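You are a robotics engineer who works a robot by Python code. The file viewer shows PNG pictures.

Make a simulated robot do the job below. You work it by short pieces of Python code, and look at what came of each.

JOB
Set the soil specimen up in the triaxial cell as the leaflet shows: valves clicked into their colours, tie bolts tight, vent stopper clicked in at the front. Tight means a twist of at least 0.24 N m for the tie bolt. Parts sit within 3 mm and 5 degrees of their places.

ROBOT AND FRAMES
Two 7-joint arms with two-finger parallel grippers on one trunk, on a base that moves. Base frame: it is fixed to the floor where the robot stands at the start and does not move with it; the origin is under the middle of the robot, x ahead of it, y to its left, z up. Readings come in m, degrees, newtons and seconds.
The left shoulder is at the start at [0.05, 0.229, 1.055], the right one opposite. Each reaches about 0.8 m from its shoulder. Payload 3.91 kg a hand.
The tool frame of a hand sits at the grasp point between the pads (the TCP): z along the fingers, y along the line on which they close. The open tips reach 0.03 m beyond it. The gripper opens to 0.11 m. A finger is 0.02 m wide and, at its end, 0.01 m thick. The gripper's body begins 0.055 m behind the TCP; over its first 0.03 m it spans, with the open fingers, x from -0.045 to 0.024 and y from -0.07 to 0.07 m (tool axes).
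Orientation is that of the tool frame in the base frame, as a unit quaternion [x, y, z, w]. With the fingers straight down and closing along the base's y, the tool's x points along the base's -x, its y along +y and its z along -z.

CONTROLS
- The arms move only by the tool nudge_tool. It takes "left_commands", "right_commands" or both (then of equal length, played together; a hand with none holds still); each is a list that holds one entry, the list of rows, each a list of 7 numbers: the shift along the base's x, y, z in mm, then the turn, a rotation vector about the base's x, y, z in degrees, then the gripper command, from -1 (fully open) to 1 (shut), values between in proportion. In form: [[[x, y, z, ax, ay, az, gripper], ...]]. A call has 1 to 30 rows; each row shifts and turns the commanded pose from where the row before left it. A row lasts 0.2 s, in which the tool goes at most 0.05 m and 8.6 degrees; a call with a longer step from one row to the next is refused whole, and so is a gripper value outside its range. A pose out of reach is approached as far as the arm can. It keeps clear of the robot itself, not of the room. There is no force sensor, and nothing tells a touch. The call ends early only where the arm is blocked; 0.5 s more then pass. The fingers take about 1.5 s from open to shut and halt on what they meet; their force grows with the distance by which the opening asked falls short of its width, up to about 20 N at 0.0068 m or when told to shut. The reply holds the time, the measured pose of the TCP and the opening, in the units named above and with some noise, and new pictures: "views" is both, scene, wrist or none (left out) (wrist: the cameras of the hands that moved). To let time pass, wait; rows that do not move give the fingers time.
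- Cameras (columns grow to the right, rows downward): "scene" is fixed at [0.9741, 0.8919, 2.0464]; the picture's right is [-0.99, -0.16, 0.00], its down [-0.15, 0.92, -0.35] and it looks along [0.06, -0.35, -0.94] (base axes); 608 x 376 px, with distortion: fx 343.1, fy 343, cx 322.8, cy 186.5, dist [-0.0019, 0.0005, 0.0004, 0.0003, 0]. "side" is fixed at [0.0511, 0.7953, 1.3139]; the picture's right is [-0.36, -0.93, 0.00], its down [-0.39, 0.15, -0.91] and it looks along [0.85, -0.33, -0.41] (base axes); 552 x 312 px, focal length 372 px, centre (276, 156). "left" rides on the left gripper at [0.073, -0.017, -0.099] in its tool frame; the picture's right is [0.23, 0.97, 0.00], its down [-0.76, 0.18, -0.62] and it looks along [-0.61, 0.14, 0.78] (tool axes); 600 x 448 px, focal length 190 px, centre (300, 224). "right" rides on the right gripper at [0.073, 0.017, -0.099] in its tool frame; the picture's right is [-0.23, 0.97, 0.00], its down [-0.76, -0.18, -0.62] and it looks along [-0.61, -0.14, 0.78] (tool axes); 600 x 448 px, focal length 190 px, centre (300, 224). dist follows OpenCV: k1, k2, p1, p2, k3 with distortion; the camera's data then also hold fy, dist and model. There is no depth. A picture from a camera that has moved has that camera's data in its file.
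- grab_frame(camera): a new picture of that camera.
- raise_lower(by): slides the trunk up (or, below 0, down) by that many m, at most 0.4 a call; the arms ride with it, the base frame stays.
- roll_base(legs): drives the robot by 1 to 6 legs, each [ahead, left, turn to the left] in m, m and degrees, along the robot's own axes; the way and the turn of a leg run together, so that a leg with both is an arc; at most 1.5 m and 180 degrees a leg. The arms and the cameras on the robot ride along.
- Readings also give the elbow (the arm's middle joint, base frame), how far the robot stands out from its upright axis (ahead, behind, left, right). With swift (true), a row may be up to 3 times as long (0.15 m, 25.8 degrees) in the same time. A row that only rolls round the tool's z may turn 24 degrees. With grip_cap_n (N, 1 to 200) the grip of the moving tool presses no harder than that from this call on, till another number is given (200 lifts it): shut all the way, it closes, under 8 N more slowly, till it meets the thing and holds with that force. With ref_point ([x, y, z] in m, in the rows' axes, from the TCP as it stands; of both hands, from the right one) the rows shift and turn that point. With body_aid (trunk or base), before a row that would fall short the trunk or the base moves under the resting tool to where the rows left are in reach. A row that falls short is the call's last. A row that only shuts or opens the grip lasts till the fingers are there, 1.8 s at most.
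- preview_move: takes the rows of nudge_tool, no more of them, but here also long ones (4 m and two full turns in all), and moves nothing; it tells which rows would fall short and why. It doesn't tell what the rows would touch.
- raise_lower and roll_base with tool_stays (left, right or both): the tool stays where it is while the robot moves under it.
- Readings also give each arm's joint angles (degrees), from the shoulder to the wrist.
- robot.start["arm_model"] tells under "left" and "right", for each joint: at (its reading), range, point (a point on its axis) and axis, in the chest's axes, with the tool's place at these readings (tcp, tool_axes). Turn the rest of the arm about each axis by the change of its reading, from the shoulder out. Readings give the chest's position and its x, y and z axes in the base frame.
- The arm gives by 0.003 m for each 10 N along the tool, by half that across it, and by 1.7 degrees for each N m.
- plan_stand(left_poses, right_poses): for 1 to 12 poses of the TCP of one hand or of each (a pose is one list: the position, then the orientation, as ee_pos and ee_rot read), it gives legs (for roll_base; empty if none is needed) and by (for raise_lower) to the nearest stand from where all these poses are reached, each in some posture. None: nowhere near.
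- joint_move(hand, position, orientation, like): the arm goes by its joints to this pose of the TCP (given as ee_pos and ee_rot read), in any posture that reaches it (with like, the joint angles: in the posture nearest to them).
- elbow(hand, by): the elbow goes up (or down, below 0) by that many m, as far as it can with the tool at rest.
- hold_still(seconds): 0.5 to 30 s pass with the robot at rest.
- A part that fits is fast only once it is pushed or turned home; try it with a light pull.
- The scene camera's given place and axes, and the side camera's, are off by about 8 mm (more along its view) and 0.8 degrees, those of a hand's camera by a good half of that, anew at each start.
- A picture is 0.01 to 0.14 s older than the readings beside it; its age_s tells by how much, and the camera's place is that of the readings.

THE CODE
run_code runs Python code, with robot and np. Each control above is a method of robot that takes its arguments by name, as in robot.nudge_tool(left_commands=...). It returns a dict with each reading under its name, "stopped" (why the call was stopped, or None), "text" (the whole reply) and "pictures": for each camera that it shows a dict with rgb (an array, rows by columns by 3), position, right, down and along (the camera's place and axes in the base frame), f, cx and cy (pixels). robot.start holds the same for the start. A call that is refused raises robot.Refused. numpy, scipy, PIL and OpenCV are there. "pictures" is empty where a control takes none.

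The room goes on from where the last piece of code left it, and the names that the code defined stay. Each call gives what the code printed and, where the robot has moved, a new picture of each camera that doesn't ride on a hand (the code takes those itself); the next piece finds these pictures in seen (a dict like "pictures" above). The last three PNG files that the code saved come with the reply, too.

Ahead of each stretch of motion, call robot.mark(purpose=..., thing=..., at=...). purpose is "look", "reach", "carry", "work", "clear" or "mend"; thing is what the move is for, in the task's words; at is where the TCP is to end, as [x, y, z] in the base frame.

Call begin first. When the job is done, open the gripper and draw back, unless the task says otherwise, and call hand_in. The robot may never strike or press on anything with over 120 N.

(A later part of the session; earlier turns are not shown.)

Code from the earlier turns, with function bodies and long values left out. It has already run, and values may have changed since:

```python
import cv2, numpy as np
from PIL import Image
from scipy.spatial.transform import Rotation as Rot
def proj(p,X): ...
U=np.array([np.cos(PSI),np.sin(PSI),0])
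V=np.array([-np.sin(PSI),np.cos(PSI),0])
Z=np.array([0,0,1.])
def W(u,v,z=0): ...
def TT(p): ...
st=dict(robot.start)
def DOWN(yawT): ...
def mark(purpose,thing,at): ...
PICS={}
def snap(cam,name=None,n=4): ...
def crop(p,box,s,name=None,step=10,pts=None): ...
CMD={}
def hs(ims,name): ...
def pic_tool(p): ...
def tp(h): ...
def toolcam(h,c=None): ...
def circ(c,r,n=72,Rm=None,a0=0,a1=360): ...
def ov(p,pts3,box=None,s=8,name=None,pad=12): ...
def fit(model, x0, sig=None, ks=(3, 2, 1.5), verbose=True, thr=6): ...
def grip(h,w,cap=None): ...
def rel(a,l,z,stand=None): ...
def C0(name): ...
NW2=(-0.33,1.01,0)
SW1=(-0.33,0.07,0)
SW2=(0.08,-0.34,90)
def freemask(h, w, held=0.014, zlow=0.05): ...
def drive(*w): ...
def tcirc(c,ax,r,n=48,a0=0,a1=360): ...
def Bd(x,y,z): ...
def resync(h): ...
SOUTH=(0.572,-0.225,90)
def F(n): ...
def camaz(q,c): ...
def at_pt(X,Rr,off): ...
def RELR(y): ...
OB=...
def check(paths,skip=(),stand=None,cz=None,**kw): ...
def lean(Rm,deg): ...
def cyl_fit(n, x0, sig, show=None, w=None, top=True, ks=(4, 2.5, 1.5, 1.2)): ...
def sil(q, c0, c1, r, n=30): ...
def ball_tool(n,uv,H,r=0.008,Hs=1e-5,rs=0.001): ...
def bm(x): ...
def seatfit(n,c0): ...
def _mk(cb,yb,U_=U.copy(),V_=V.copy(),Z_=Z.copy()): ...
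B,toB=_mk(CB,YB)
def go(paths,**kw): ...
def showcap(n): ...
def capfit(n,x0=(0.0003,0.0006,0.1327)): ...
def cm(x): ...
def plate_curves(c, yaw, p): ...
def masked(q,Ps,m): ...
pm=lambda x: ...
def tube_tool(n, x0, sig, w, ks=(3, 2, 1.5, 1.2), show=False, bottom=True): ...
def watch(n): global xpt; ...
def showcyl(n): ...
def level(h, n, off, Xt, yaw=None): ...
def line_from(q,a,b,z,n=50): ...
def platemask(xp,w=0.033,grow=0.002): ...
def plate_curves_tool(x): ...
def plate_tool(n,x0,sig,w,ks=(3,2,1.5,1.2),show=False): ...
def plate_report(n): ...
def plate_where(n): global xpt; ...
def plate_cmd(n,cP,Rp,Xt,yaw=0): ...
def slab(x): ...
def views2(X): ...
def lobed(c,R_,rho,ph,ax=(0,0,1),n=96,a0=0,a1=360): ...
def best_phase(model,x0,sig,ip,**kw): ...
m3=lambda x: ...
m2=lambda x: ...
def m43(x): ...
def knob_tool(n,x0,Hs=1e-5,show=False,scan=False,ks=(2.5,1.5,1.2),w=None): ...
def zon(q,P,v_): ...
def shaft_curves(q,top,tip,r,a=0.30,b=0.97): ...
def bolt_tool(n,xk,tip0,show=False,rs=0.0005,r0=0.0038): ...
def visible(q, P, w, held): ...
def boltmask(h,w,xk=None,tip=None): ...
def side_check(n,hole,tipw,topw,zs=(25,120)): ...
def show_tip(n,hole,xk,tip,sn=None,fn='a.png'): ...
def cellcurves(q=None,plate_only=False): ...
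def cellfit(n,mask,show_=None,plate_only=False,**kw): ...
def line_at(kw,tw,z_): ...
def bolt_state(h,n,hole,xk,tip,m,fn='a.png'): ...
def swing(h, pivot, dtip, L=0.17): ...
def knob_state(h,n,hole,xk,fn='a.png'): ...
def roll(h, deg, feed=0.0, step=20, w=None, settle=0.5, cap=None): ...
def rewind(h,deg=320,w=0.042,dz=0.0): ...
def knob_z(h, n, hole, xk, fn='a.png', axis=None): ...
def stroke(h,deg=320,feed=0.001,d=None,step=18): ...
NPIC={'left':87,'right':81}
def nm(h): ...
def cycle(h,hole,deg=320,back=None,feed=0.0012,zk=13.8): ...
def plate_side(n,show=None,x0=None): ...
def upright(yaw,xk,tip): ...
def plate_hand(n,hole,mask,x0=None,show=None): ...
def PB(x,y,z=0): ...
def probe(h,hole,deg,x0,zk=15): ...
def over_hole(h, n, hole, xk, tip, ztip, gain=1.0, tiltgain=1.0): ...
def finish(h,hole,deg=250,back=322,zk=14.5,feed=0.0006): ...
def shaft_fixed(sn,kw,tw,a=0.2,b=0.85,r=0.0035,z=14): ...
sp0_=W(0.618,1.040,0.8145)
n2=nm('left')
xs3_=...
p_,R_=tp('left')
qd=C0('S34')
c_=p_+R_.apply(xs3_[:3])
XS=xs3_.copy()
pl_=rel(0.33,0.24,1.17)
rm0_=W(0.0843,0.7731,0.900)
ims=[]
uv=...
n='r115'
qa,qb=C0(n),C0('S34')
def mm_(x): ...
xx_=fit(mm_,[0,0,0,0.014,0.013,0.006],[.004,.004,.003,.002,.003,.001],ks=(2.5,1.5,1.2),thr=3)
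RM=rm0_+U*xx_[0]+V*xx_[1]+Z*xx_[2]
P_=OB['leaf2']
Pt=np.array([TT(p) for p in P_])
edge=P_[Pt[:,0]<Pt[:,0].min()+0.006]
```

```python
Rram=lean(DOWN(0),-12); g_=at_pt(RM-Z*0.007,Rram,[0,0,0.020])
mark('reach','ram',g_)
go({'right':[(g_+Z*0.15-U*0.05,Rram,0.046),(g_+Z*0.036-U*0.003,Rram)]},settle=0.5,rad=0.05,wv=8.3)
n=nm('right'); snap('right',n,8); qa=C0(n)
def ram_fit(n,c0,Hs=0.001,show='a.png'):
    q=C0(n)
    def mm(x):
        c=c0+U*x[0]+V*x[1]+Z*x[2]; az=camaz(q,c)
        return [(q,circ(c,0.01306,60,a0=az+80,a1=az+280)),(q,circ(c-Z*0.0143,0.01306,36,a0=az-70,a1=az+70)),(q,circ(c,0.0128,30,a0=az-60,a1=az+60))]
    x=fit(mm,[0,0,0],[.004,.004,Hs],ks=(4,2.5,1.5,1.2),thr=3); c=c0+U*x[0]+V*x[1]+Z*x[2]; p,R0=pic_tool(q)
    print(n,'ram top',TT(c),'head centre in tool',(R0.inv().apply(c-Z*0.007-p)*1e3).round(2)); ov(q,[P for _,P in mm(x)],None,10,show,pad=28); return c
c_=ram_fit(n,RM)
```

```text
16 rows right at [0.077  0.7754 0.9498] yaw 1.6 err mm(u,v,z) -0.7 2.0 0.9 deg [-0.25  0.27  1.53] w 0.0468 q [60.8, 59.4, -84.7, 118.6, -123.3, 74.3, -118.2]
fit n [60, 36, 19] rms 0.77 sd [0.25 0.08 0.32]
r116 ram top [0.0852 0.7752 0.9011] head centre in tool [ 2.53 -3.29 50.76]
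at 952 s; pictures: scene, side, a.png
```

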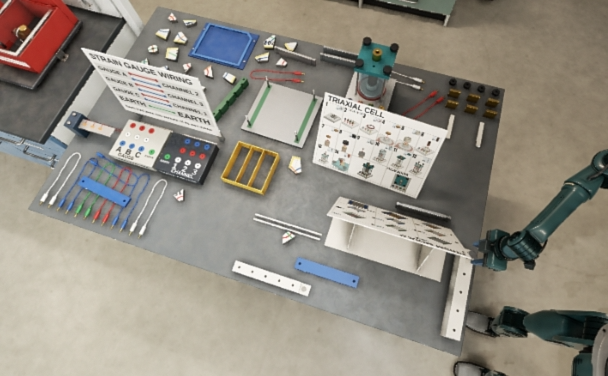

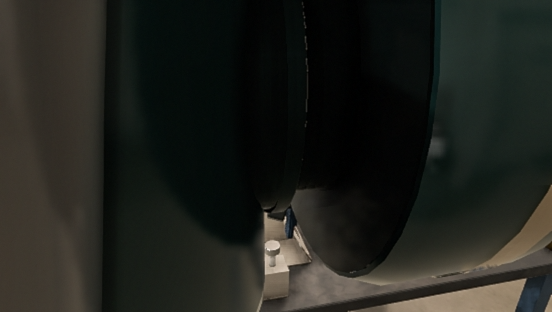

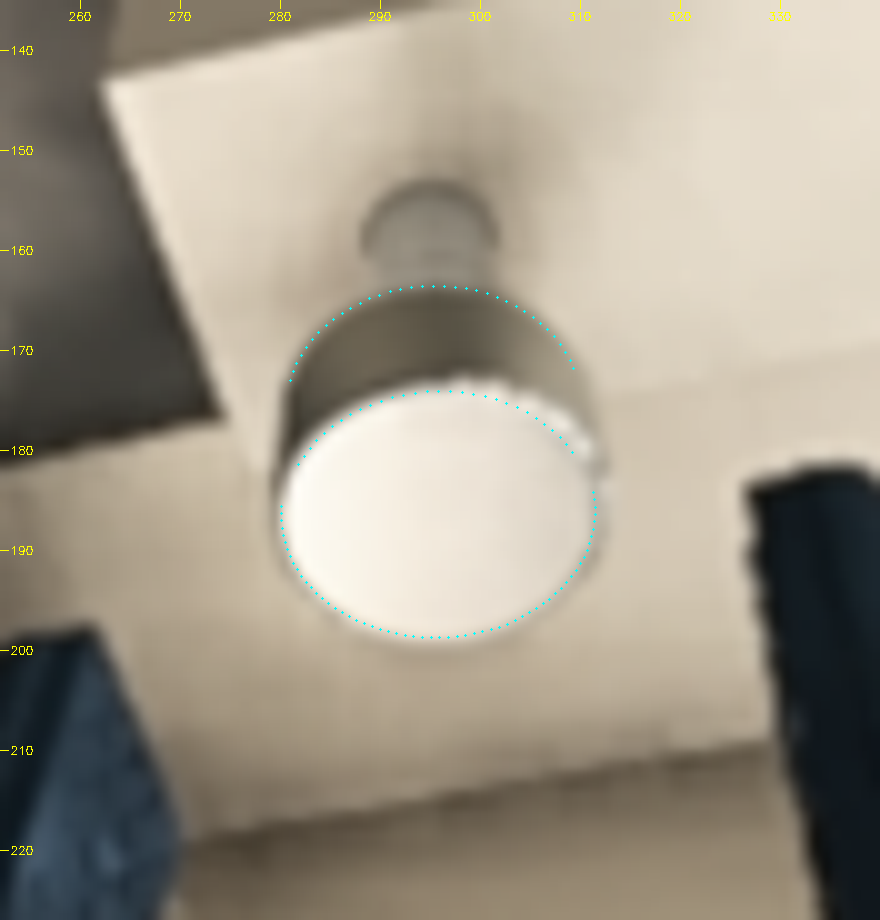

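```python
def ram_fit(n,c0,Hs=0.001,show='a.png',r=0.0135):
    q=C0(n)
    def mm(x):
        c=c0+U*x[0]+V*x[1]+Z*x[2]; az=camaz(q,c)
        return [(q,circ(c,r-0.0005,60,a0=az+110,a1=az+250)),(q,circ(c-Z*0.014,r,36,a0=az-70,a1=az+70)),(q,circ(c,r-0.0003,30,a0=az-60,a1=az+60))]
    x=fit(mm,[0,0,0],[.004,.004,Hs],ks=(4,2.5,1.5,1.2),thr=3); c=c0+U*x[0]+V*x[1]+Z*x[2]; p,R0=tp('right')
    print(n,'ram top',TT(c),'head centre in tool',(R0.inv().apply(c-Z*0.007-p)*1e3).round(2)); ov(q,[P for _,P in mm(x)],None,10,show,pad=28); return c
c_=ram_fit('r116',RM,Hs=0.0003)
p_,R_=tp('right'); e_=p_-CMD['right'][0]
g_=at_pt(c_-Z*0.007,Rram,[0,0,0.020])-e_*np.array([.6,.6,.3])
go({'right':[(g_,Rram)]},v=0.02,settle=0.5)
n=nm('right'); snap('right',n,8); c_=ram_fit(n,c_,Hs=0.0005)
```

```text
fit n [60, 36, 20] rms 0.66 sd [0.17 0.07 0.22]
r116 ram top [0.0859 0.7751 0.9006] head centre in tool [ 2.72 -0.26 56.84]
4 rows right at [0.0821 0.7743 0.9137] yaw 1.6 err mm(u,v,z) -0.0 0.5 0.8 deg [-0.27  0.27  1.59] w 0.0468 q [57.5, 57.0, -86.4, 113.9, -126.9, 70.3, -118.5]
fit n [60, 36, 26] rms 0.72 sd [0.18 0.07 0.17]
r117 ram top [0.0853 0.7737 0.9017] head centre in tool [ 0.79 -0.59 19.24]
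at 954 s; pictures: scene, side, a.png
```

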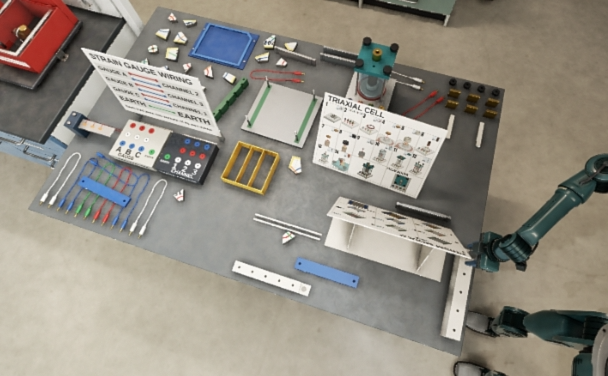

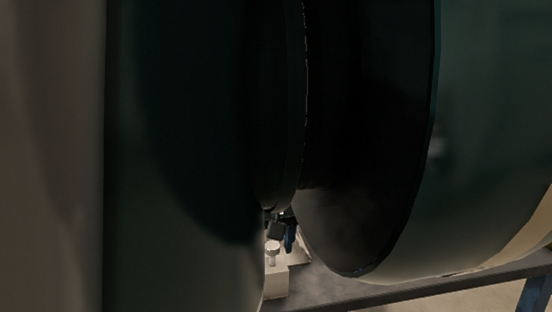

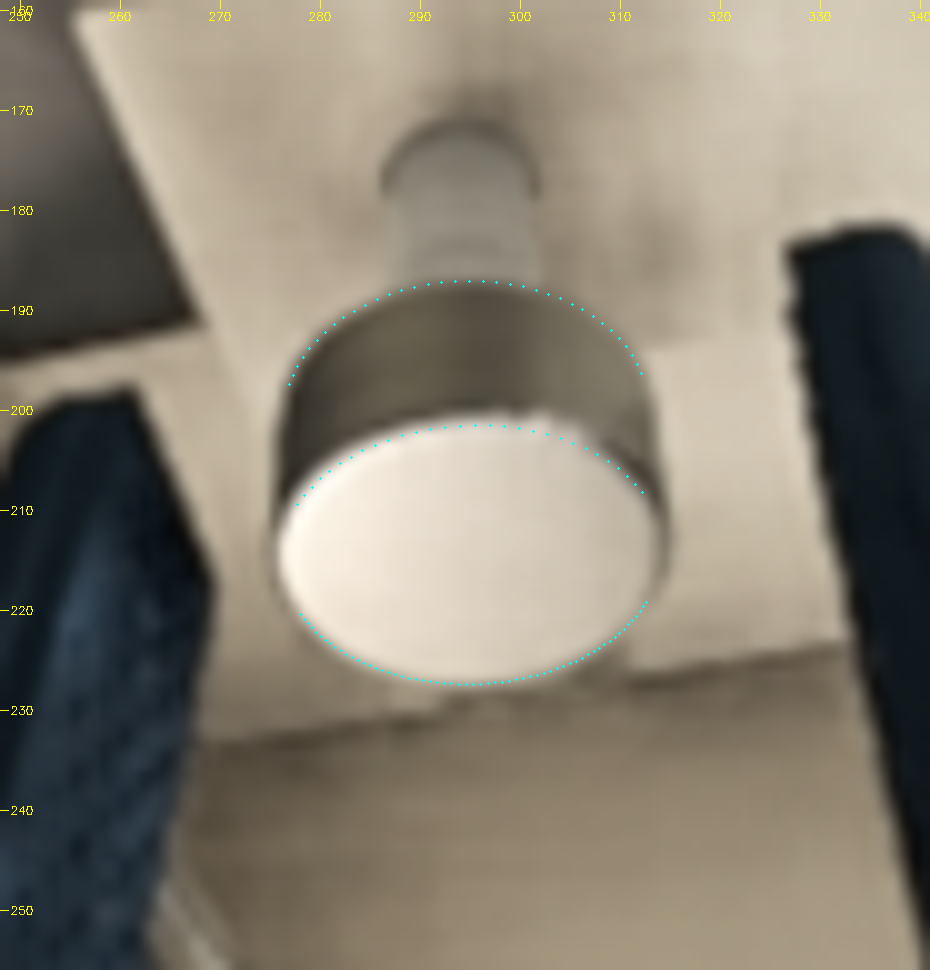

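```python
grip('right',0.0,cap=200)
n0=nm('right'); snap('right',n0,6); pR0,RR0=tp('right'); axR=RR0.inv().apply(-Z); topR=RR0.inv().apply(c_-pR0)
mark('carry','ram',rel(0.33,-0.24,1.2))
go({'right':[(CMD['right'][0]+Z*0.072,Rram)]},v=0.018,settle=0.5)
n=nm('right'); snap('right',n,8); snap('side','S35',8); snap('scene','SC25',8); p_,R_=tp('right')
print(topR*1e3,axR)
ims=[]
for n_,r_,z_ in((n,45,7),('S35',32,10),('SC25',18,17)):
    q=C0(n_); t_=p_+R_.apply(topR); uv=proj(q,t_-Z*0.035).round().astype(int)
    ims.append(ov(q,[circ(t_,0.013,16),circ(t_-Z*0.097,0.0059,12)],(uv[0]-r_,uv[1]-r_,uv[0]+r_,uv[1]+r_),z_))
hs(ims,'a.png')
```

```text
grip right at [0.0821 0.7743 0.9138] yaw 1.6 err mm(u,v,z) -0.0 0.5 0.9 deg [-0.26  0.26  1.58] w 0.0272 q [57.5, 57.1, -86.4, 113.9, -126.9, 70.3, -118.5]
6 rows right at [0.0806 0.7761 0.9856] yaw 1.6 err mm(u,v,z) -1.6 2.2 0.8 deg [-0.29  0.37  1.52] w 0.0272 q [64.2, 60.2, -81.7, 120.8, -118.6, 78.8, -119.0]
[-0.6016 -0.6195 12.4929] [0.2033 0.0045 0.9791]
at 957 s; pictures: scene, side, a.png
```

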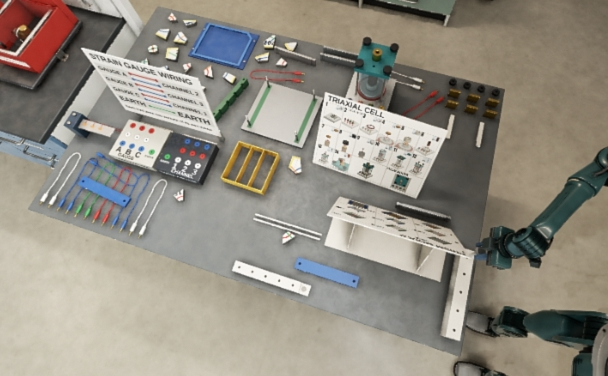

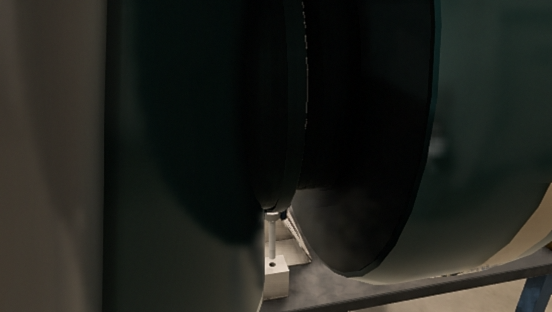

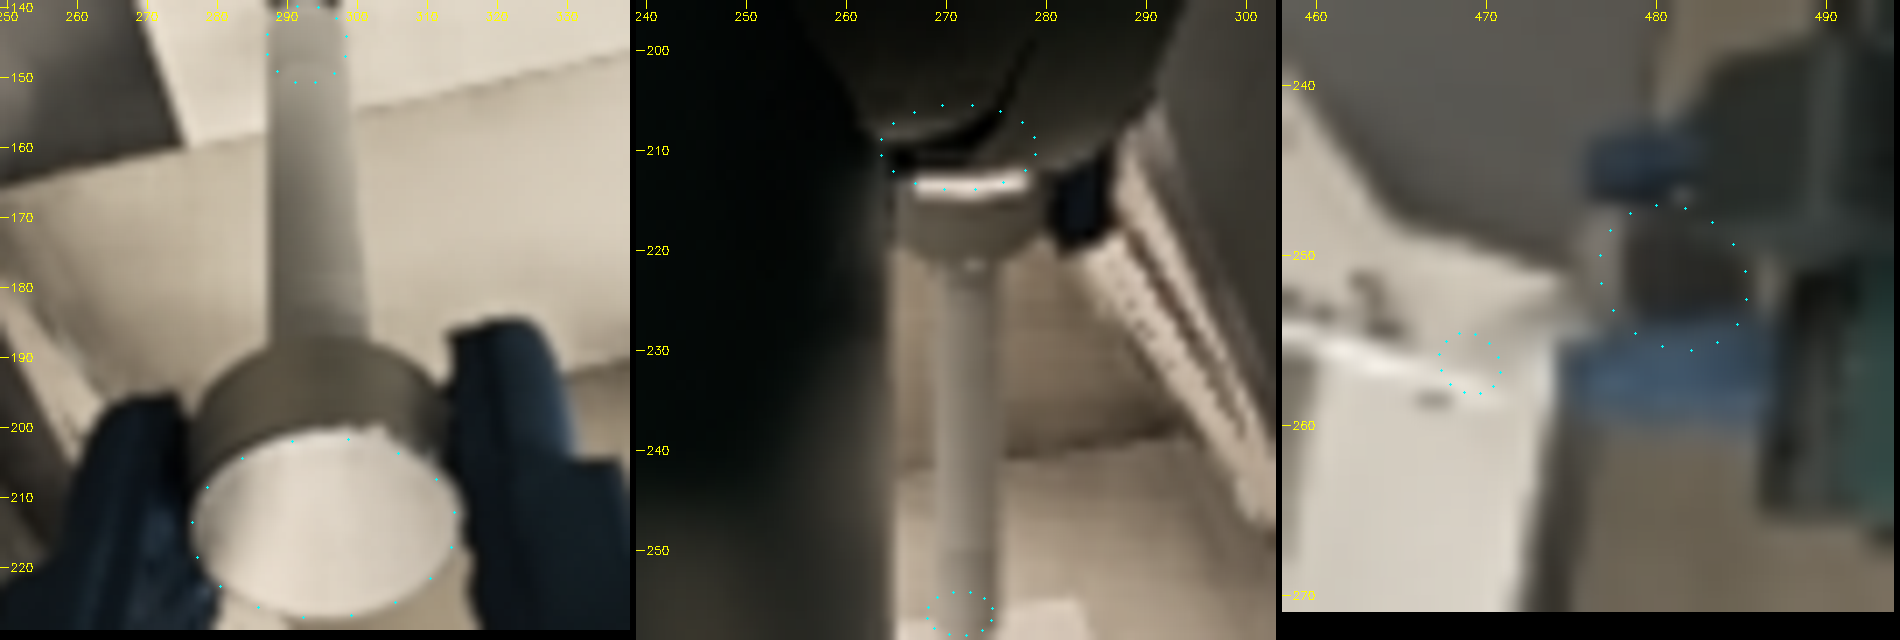

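```python
n='r119'; qa,qb=C0(n),C0('S35'); p_,R_=tp('right'); t_=p_+R_.apply(topR)
def mm_(x):
    c=t_+V*x[0]+Z*x[1]; b=c-Z*x[2]+V*x[3]; az=camaz(qb,c)
    return [(qb,circ(c-Z*0.0143,0.0135,36,a0=az-70,a1=az+70)),(qb,circ(b,0.0056,20,a0=az-65,a1=az+65))]+[(qb,P) for P in sil(qb,c+(b-c)*0.3,c+(b-c)*0.95,x[4],30)]
xx_=fit(mm_,[-0.001,0,0.097,0,0.006],[.004,.003,.006,.003,.001],ks=(3,2.5,1.5,1.2),thr=3); print(xx_*1e3)
im1_=ov(qb,[P for _,P in mm_(xx_)],None,11,pad=12)
def ram_tool(n,top0,tip0,L,show=None,Hs=0.0008):
    q=toolcam('right'); q['rgb']=PICS[n]['rgb']; s=13
    def parts(x):
        top=np.array(x[:3]); tip=np.array([x[3],x[4],0.]); tip[2]=top[2]+np.sqrt(L*L-((tip-top)[:2]**2).sum()); ax=(tip-top)/L
        return top,tip,ax
    def mm(x):
        top,tip,ax=parts(x)
        return [(q,P) for P in shaft_curves(q,top,tip,x[5],0.42,0.96)+[tcirc(top,ax,0.013,40,s+115,s+245),tcirc(top+ax*0.014,ax,0.0136,30,s-55,s+55)]]
    x=fit(mm,[*top0,*tip0[:2],0.006],[.002,.002,Hs,.004,.004,.0004],ks=(3,2,1.5,1.2),thr=3,verbose=False); top,tip,ax=parts(x)
    print(n,'top',(top*1e3).round(2),'tip',(tip*1e3).round(2),'r %.2f'%(x[5]*1e3),'lean x,y',np.degrees(np.arctan2(ax[:2],ax[2])).round(2))
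    return top,tip,ov(q,[P for _,P in mm(x)],None,7,pad=14)
RL=float(xx_[2]); topR,tipRam,im2_=ram_tool(n,topR,topR+axR*RL,RL)
hs([im1_,im2_],'a.png')
```

```text
fit n [32, 20, 19, 27] rms 0.58 sd [0.22 0.17 0.26 0.32 0.1 ]
[-1.1868 -0.047  99.0807 -0.4908  5.708 ]
r119 top [-1.06 -0.4  13.03] tip [ 20.51   0.03 109.73] r 5.67 lean x,y [12.58  0.25]
at 957 s; pictures: a.png
```

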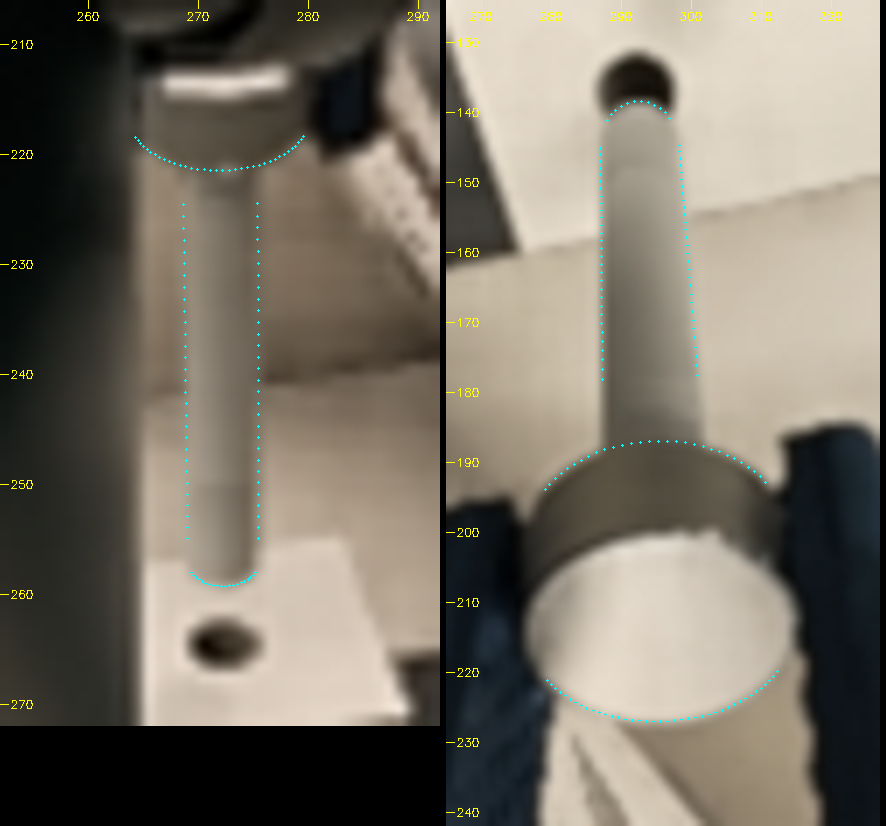

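```python
Rtr_=lean(RELR(-35),-12.5); pr_=rel(0.33,-0.24,1.2)
paths={'right':[(CMD['right'][0]+Z*0.10-U*0.05,Rram),(pr_,Rtr_)]}
check(paths,skip=('knob1','knob2','knob3','knob4','ram'))
go(paths,rad=0.06)
mark('carry','ram',B(0,0,265))
drive(SW1,SW2,SOUTH); resync('left'); resync('right')
n=nm('right'); snap('right',n,8); topR2,tipRam2,im2_=ram_tool(n,topR,tipRam,RL)
nl=nm('left'); snap('left',nl,6)
xs4_=cyl_fit(nl,XS,[.003,.003,.001,.0001,.001,1e-4],show='b.png',top=[(-50,50),(130,230)],ks=(2,1.5,1.2))
Image.fromarray(im2_).save('a.png')
```

```text
right ik err 0 end q [ 92.  61. -66. 135. -83. 111. -71.] elbow [-0.104  0.522  1.292] [((np.float64(0.021), 0.0), ('leaf2', 'body')), ((np.float64(0.039), 0.0), ('leaf2', 'finger'))]
9 rows right at [0.0063 0.7744 1.2003] yaw -32.9 err mm(u,v,z) -1.0 0.5 0.3 deg [-0.15  0.37  1.52] w 0.0272 q [98.1, 61.6, -73.6, 135.0, -82.2, 107.8, -73.6]
legs [[-0.0094, -0.941, -0.5], [0.0, -0.644, 90.0], [0.115, -0.492, 0.0]]
t=977.7 base T [ 0.5696 -0.2667] hd 88.8 chest z 1.2808
left T [0.336  0.0688 1.1692] yaw 177.9 zaxis(u,v) 0.0 -0.2 w 0.0166 q [107.3, 65.6, -91.7, 131.1, -75.4, 96.0, -25.0] elb [ 0.0706 -0.0639  1.3227]
right T [0.814  0.0613 1.2001] yaw 55.8 zaxis(u,v) 7.3 10.0 w 0.0272 q [98.0, 61.6, -73.5, 135.0, -82.3, 107.8, -73.8] elb [ 1.0651 -0.0642  1.3092]
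r120 top [-0.66 -0.2  12.15] tip [ 20.02  -0.15 109.05] r 5.94 lean x,y [12.05  0.03]
fit n [8, 30, 35] rms 0.78 sd [0.55 0.17 0.84 0.07 0.4  0.1 ]
l133 [-1.73  0.25 19.93  8.72 19.42] 0.0
at 978 s; pictures: scene, side, b.png, a.png
```

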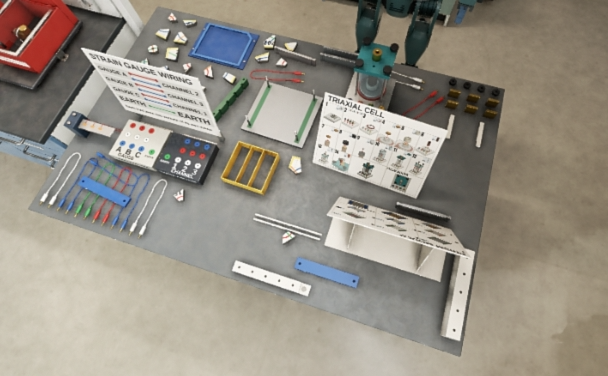

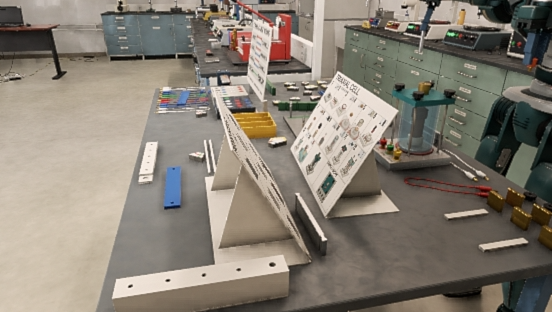

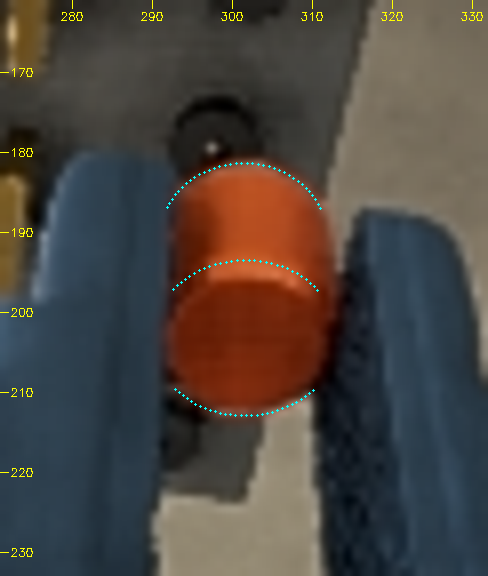

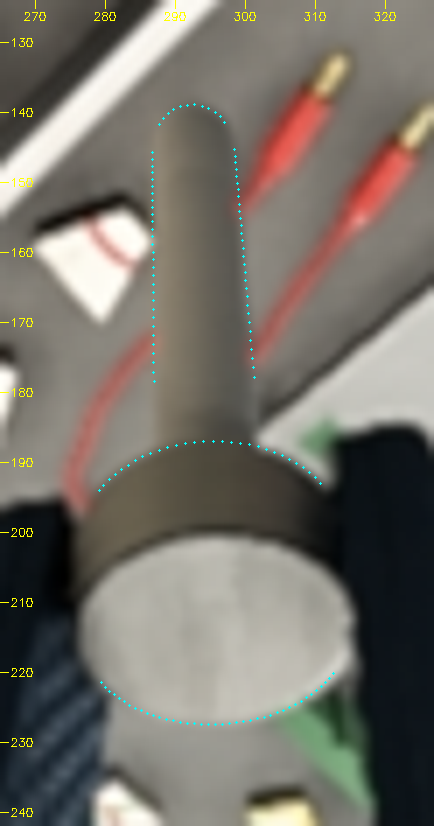

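```python
topR=(topR+topR2)/2; tipRam=(tipRam+tipRam2)/2
a_=(tipRam-topR)/np.linalg.norm(tipRam-topR); cr_=np.cross(a_,[0,0,1.]); Rn_=DOWN(55)*Rot.from_rotvec(cr_/np.linalg.norm(cr_)*np.arccos(a_[2]))
pn_=at_pt(PB(0,0,32.5+8),Rn_,tipRam)
paths={'right':[(pn_+Z*0.03,Rn_),(pn_,Rn_)]}; check(paths,skip=('knob1','knob2','knob3','knob4','ram'))
go(paths,settle=0.5,rad=0.025)
mRam=freemask('right',0.0272,0); q=toolcam('right')
for P in(np.vstack([tcirc(topR+a_*z_,a_,0.016,20) for z_ in(0,0.015)]),np.vstack([tcirc(topR+a_*0.015,a_,0.008,12),tcirc(tipRam,a_,0.008,12)])):
    cv2.fillConvexPoly(mRam,cv2.convexHull(proj(q,P).round().astype(np.int32)),0)
def ram_state(n,sn,scn=None):
    pf,Rf=cellfit(n,mRam,show_='b.png'); top,tip,_=ram_tool(n,topR,tipRam,RL,Hs=0.0003)
    tw,kw=pf+Rf.apply(tipRam),pf+Rf.apply(topR); a=(tw-kw)/RL
    print('tip off boss top',(toB(tw)-toB(PB(0,0,32.5))).round(2),'lean',np.degrees([a@U,a@V]).round(2),'top z %.1f'%toB(kw)[2],'chest',st['chest axes'][2])
    ims=[]
    for q,r_,z_ in [(F(n),26,10),(C0(sn),17,15)]+([(C0(scn),11,23)] if scn else []):
        uv=proj(q,PB(0,0,36)).round().astype(int)
        ims.append(ov(q,[circ(PB(0,0,32.5),0.0068,16),circ(PB(0,0,32.5),0.0172,24)]+[c[::3] for c in shaft_curves(q,kw,tw,0.0058,0.5,1.0)],(uv[0]-r_,uv[1]-r_,uv[0]+r_,uv[1]+r_),z_))
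    hs(ims,'a.png'); return kw,tw
n=nm('right'); snap('right',n,8); snap('side','S36',8); snap('scene','SC26',8); kw_,tw_=ram_state(n,'S36','SC26')
```

```text
right ik err 0 end q [ 96.  10. -85.  91. -95. 101. -66.] elbow [0.838 0.085 1.314] []
9 rows right at [0.5719 0.1872 1.1605] yaw 56.8 err mm(u,v,z) 1.5 0.8 1.2 deg [-0.38 -0.35  1.71] w 0.0272 q [99.5, 10.1, -89.5, 91.4, -91.5, 97.3, -67.3]
r121 TCP in base frame [ -1.53  -6.34 333.15] tilt(u,v) 7.42 9.90 yaw 56.63 | read [ -2.5  -0.4 328.4] n 454 med px 0.18
r121 top [-0.58 -0.15 11.91] tip [ 20.48   0.3  108.73] r 5.78 lean x,y [12.27  0.27]
tip off boss top [ 1.21 -3.42  8.47] lean [ 0.57 -0.22] top z 321.0 chest [0.0, 0.0001, 1.0]
at 980 s; pictures: scene, side, b.png, a.png
```

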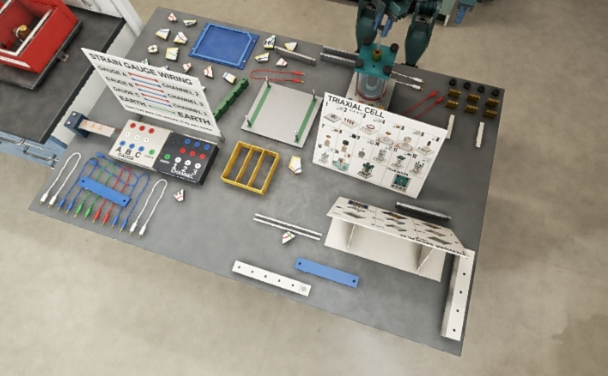

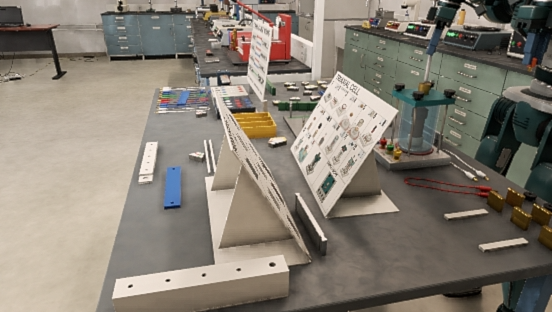

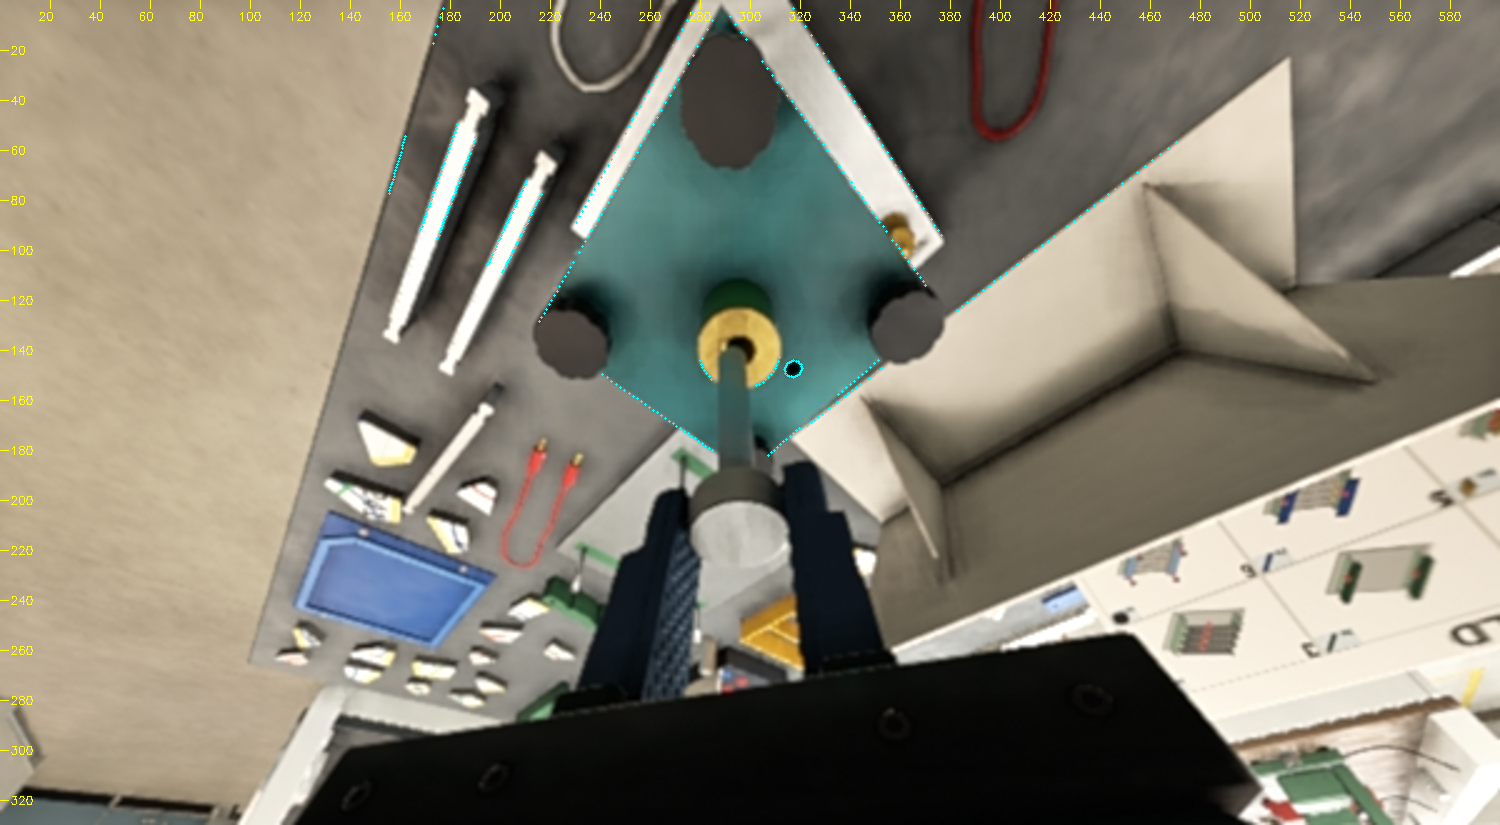

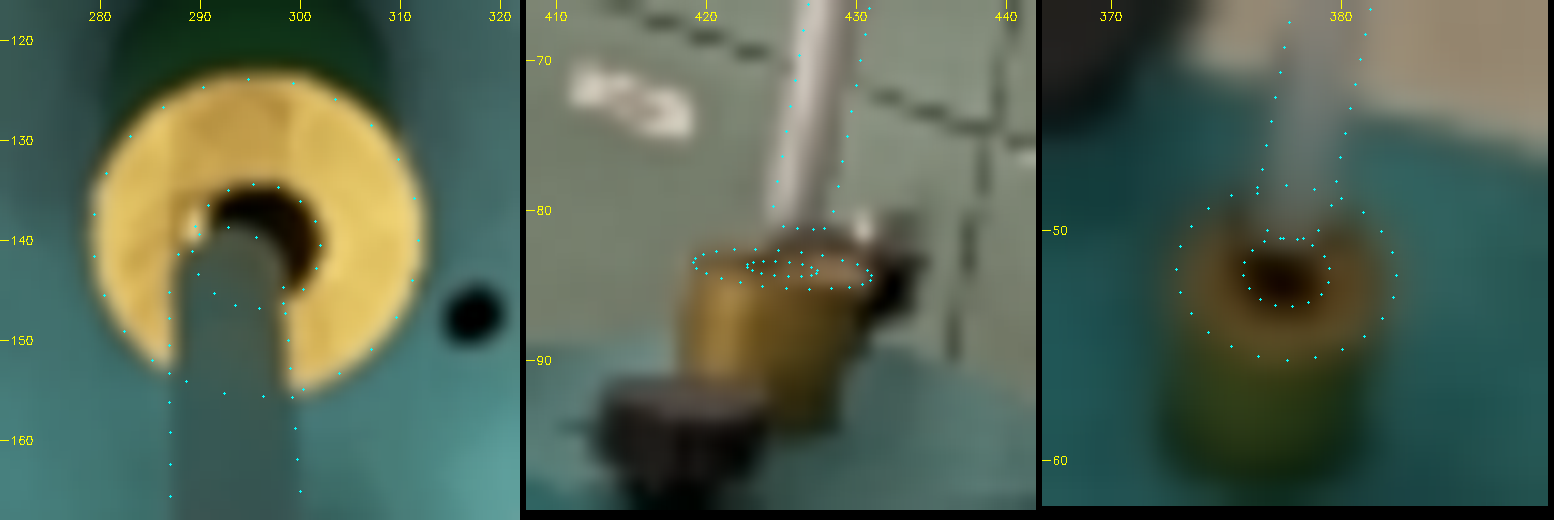

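```python
def ram_to(n,ztip,gain=1.0,tiltgain=1.0):
    pf,Rf=PICS[n]['ftcp']; tw=pf+Rf.apply(tipRam); kw=pf+Rf.apply(topR); a=(tw-kw)/np.linalg.norm(tw-kw)
    Rd=Rot.from_rotvec(np.cross(a,-Z)*tiltgain); d=PB(0,0,32.5+ztip)-tw; p,Rr_=CMD['right']
    return p+(Rd.apply(pf-tw)-(pf-tw))+d*gain,Rd*Rr_
pn_,Rn_=ram_to('r121',4.0,tiltgain=0.8)
go({'right':[(pn_,Rn_)]},settle=0.5)
n=nm('right'); snap('right',n,8); snap('side','S37',8); snap('scene','SC27',8); kw_,tw_=ram_state(n,'S37','SC27')
```

```text
2 rows right at [0.5714 0.1903 1.1562] yaw 56.7 err mm(u,v,z) 1.4 0.8 1.3 deg [-0.25 -0.26  1.73] w 0.0272 q [99.0, 10.4, -89.7, 91.5, -92.3, 96.4, -67.4]
r122 TCP in base frame [ -1.59  -3.83 328.53] tilt(u,v) 6.81 10.20 yaw 56.51 | read [ -3.    2.6 324.1] n 458 med px 0.17
r122 top [-0.64 -0.3  11.77] tip [ 23.77   1.03 107.79] r 5.65 lean x,y [14.26  0.79]
tip off boss top [-0.05 -0.3   3.84] lean [-0.05  0.09] top z 316.4 chest [0.0, 0.0001, 1.0]
at 982 s; pictures: scene, side, b.png, a.png
```

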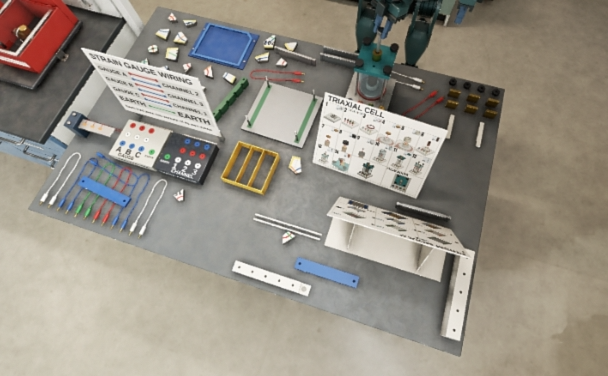

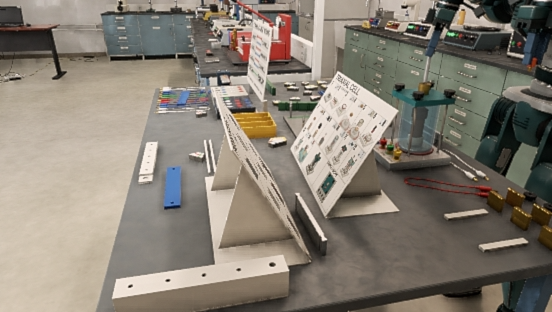

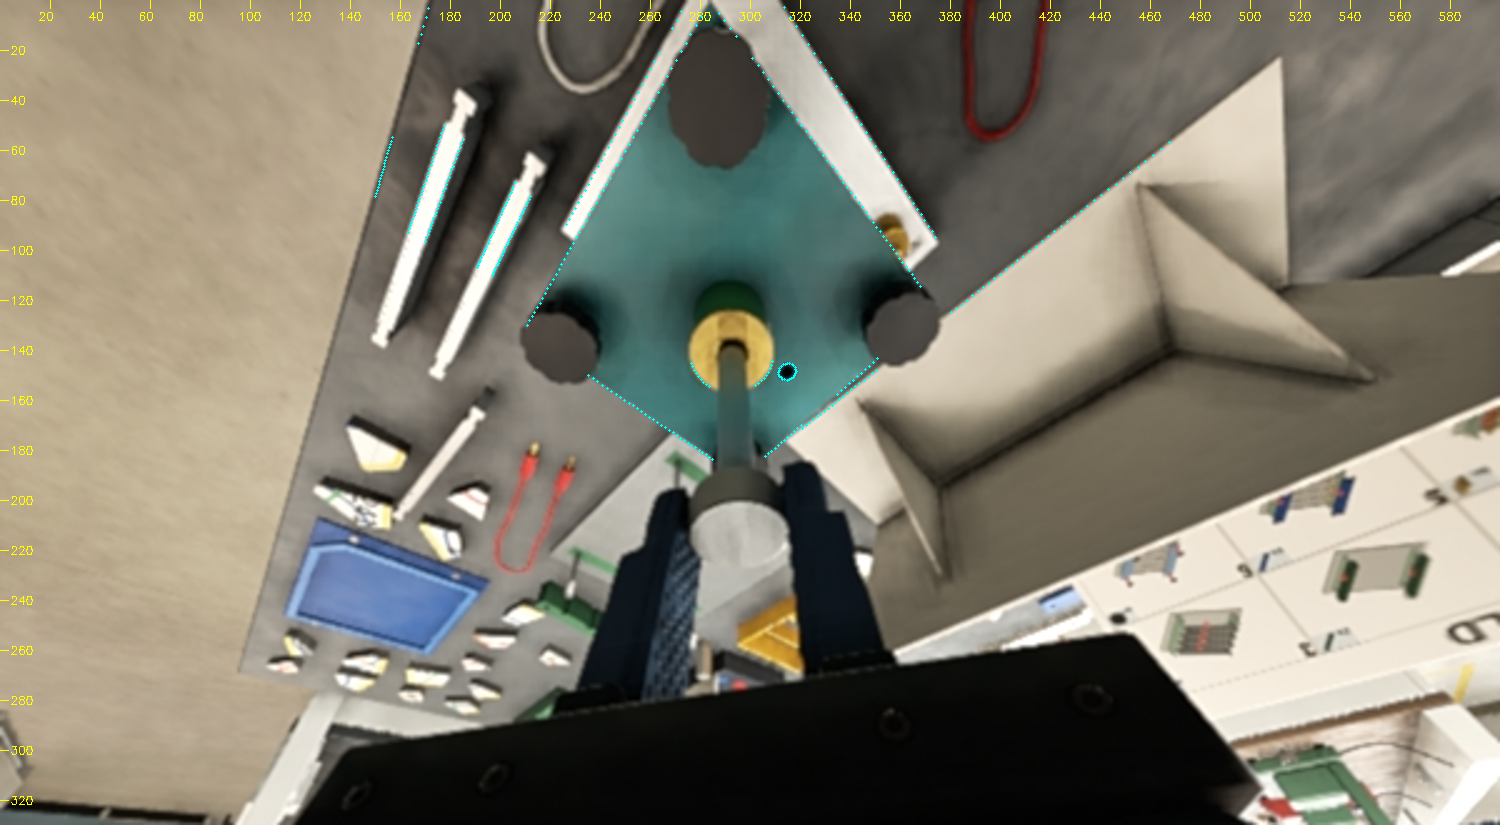

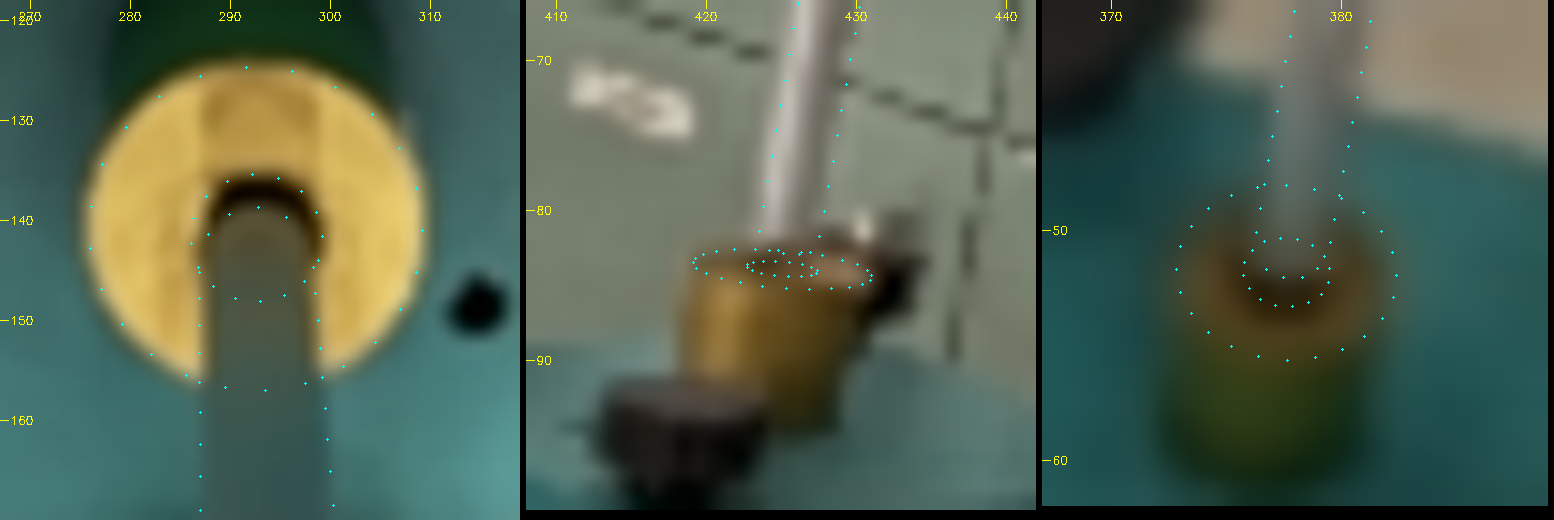

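```python
go({'right':[(CMD['right'][0]+Bd(0,0.2,-22),CMD['right'][1])]},v=0.007,settle=0.5)
n=nm('right'); snap('right',n,8); snap('side','S38',8); snap('scene','SC28',8); kw_,tw_=ram_state(n,'S38','SC28')
```

```text
5 rows right at [0.5707 0.1905 1.133 ] yaw 56.6 err mm(u,v,z) 0.6 0.8 0.1 deg [-0.26 -0.19  1.67] w 0.0272 q [97.0, 10.4, -91.3, 92.0, -94.2, 94.5, -66.8]
r123 TCP in base frame [ -2.1   -3.47 306.84] tilt(u,v) 6.80 10.18 yaw 56.52 | read [ -3.8   2.8 301. ] n 419 med px 0.15
r123 top [-0.71 -0.64 12.31] tip [ 23.74   1.35 108.31] r 5.73 lean x,y [14.29  1.19]
tip off boss top [ -0.58   0.   -17.85] lean [-0.06  0.06] top z 294.7 chest [0.0, 0.0001, 1.0]
at 984 s; pictures: scene, side, b.png, a.png
```

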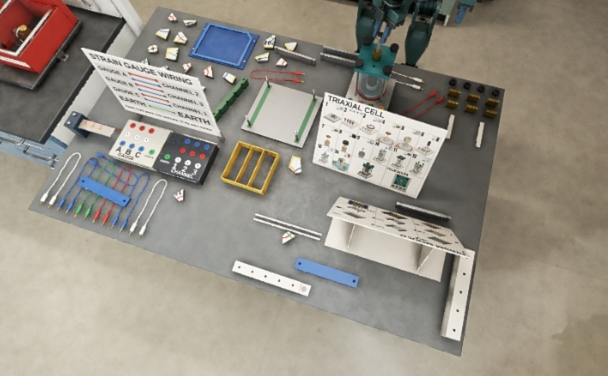

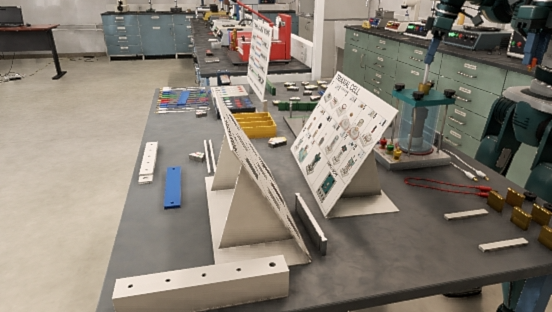

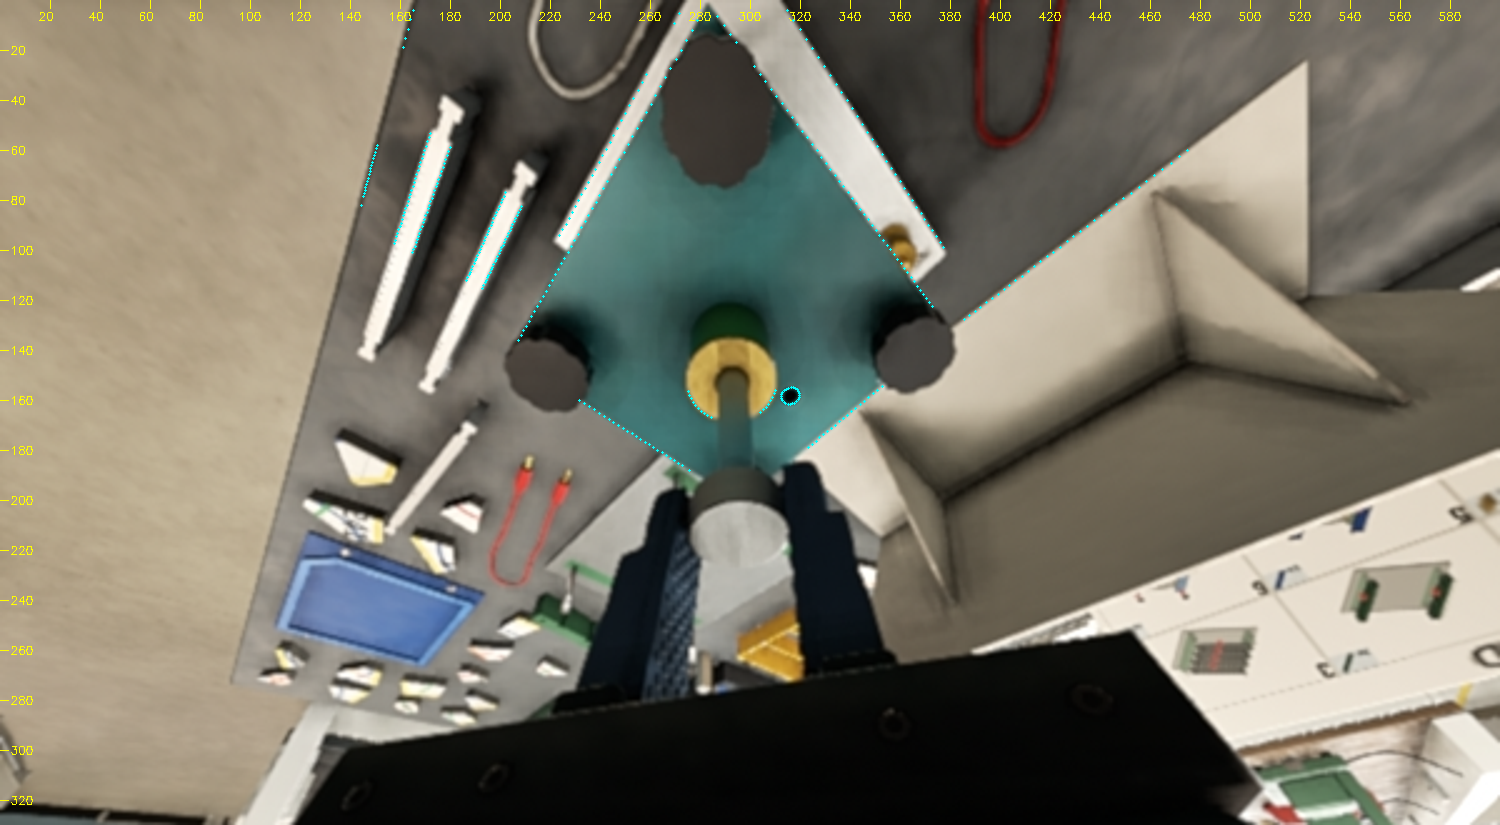

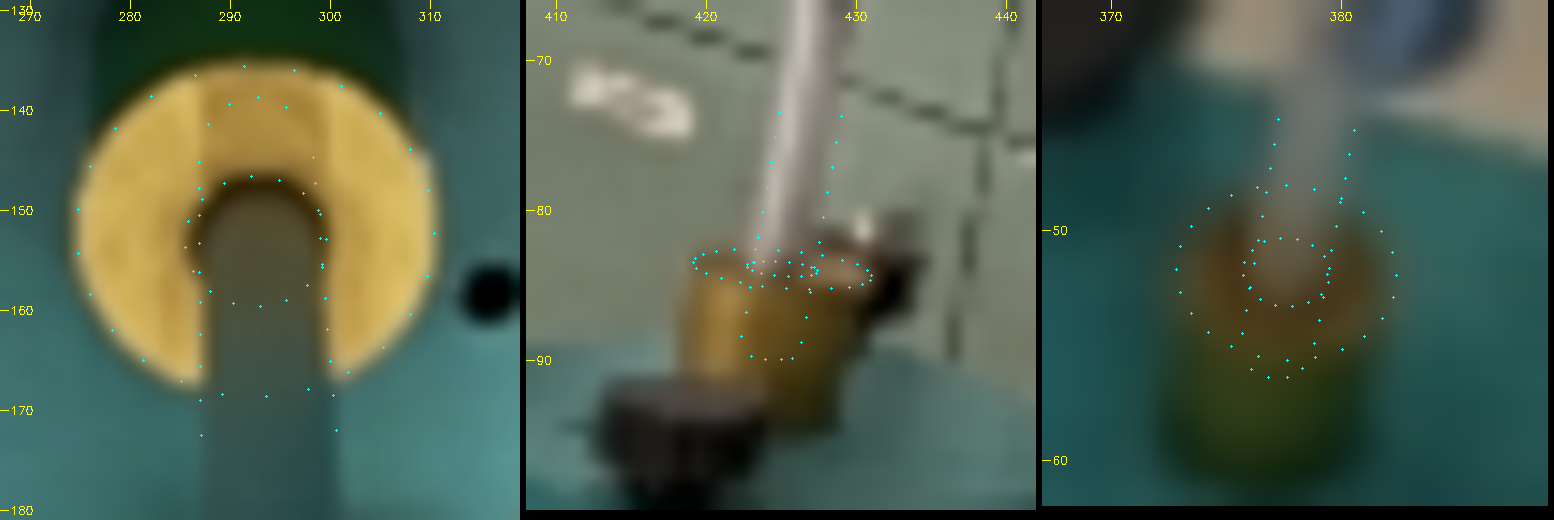

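```python
p_,R_=CMD['right']
go({'right':[(p_+Bd(0.5,0,-46.3),R_)]},v=0.009,settle=0.5)
n=nm('right'); snap('right',n,8); snap('side','S39',8); snap('scene','SC29',8); kw_,tw_=ram_state(n,'S39','SC29')
qd=C0('S39'); _=ov(qd,[circ(B(0,0,149),0.006,10),circ(kw_,0.0135,16)],(392,45,460,130),10,'b.png')
```

```text
7 rows right at [0.5712 0.1909 1.0882] yaw 56.7 err mm(u,v,z) 0.6 1.2 1.6 deg [-0.53 -0.29  1.7 ] w 0.0272 q [92.8, 10.2, -94.7, 91.9, -98.2, 90.7, -66.1]
r124 TCP in base frame [ -1.22  -2.26 260.67] tilt(u,v) 6.83 9.91 yaw 56.55 | read [ -3.2   3.2 256.1] n 331 med px 0.14
r124 top [-0.57 -0.26 12.4 ] tip [ 15.57   0.12 110.15] r 6.86 lean x,y [9.37 0.22]
tip off boss top [  0.36   0.68 -64.04] lean [-0.02 -0.21] top z 248.5 chest [0.0, -0.0003, 1.0]
at 986 s; pictures: scene, side, a.png, b.png
```

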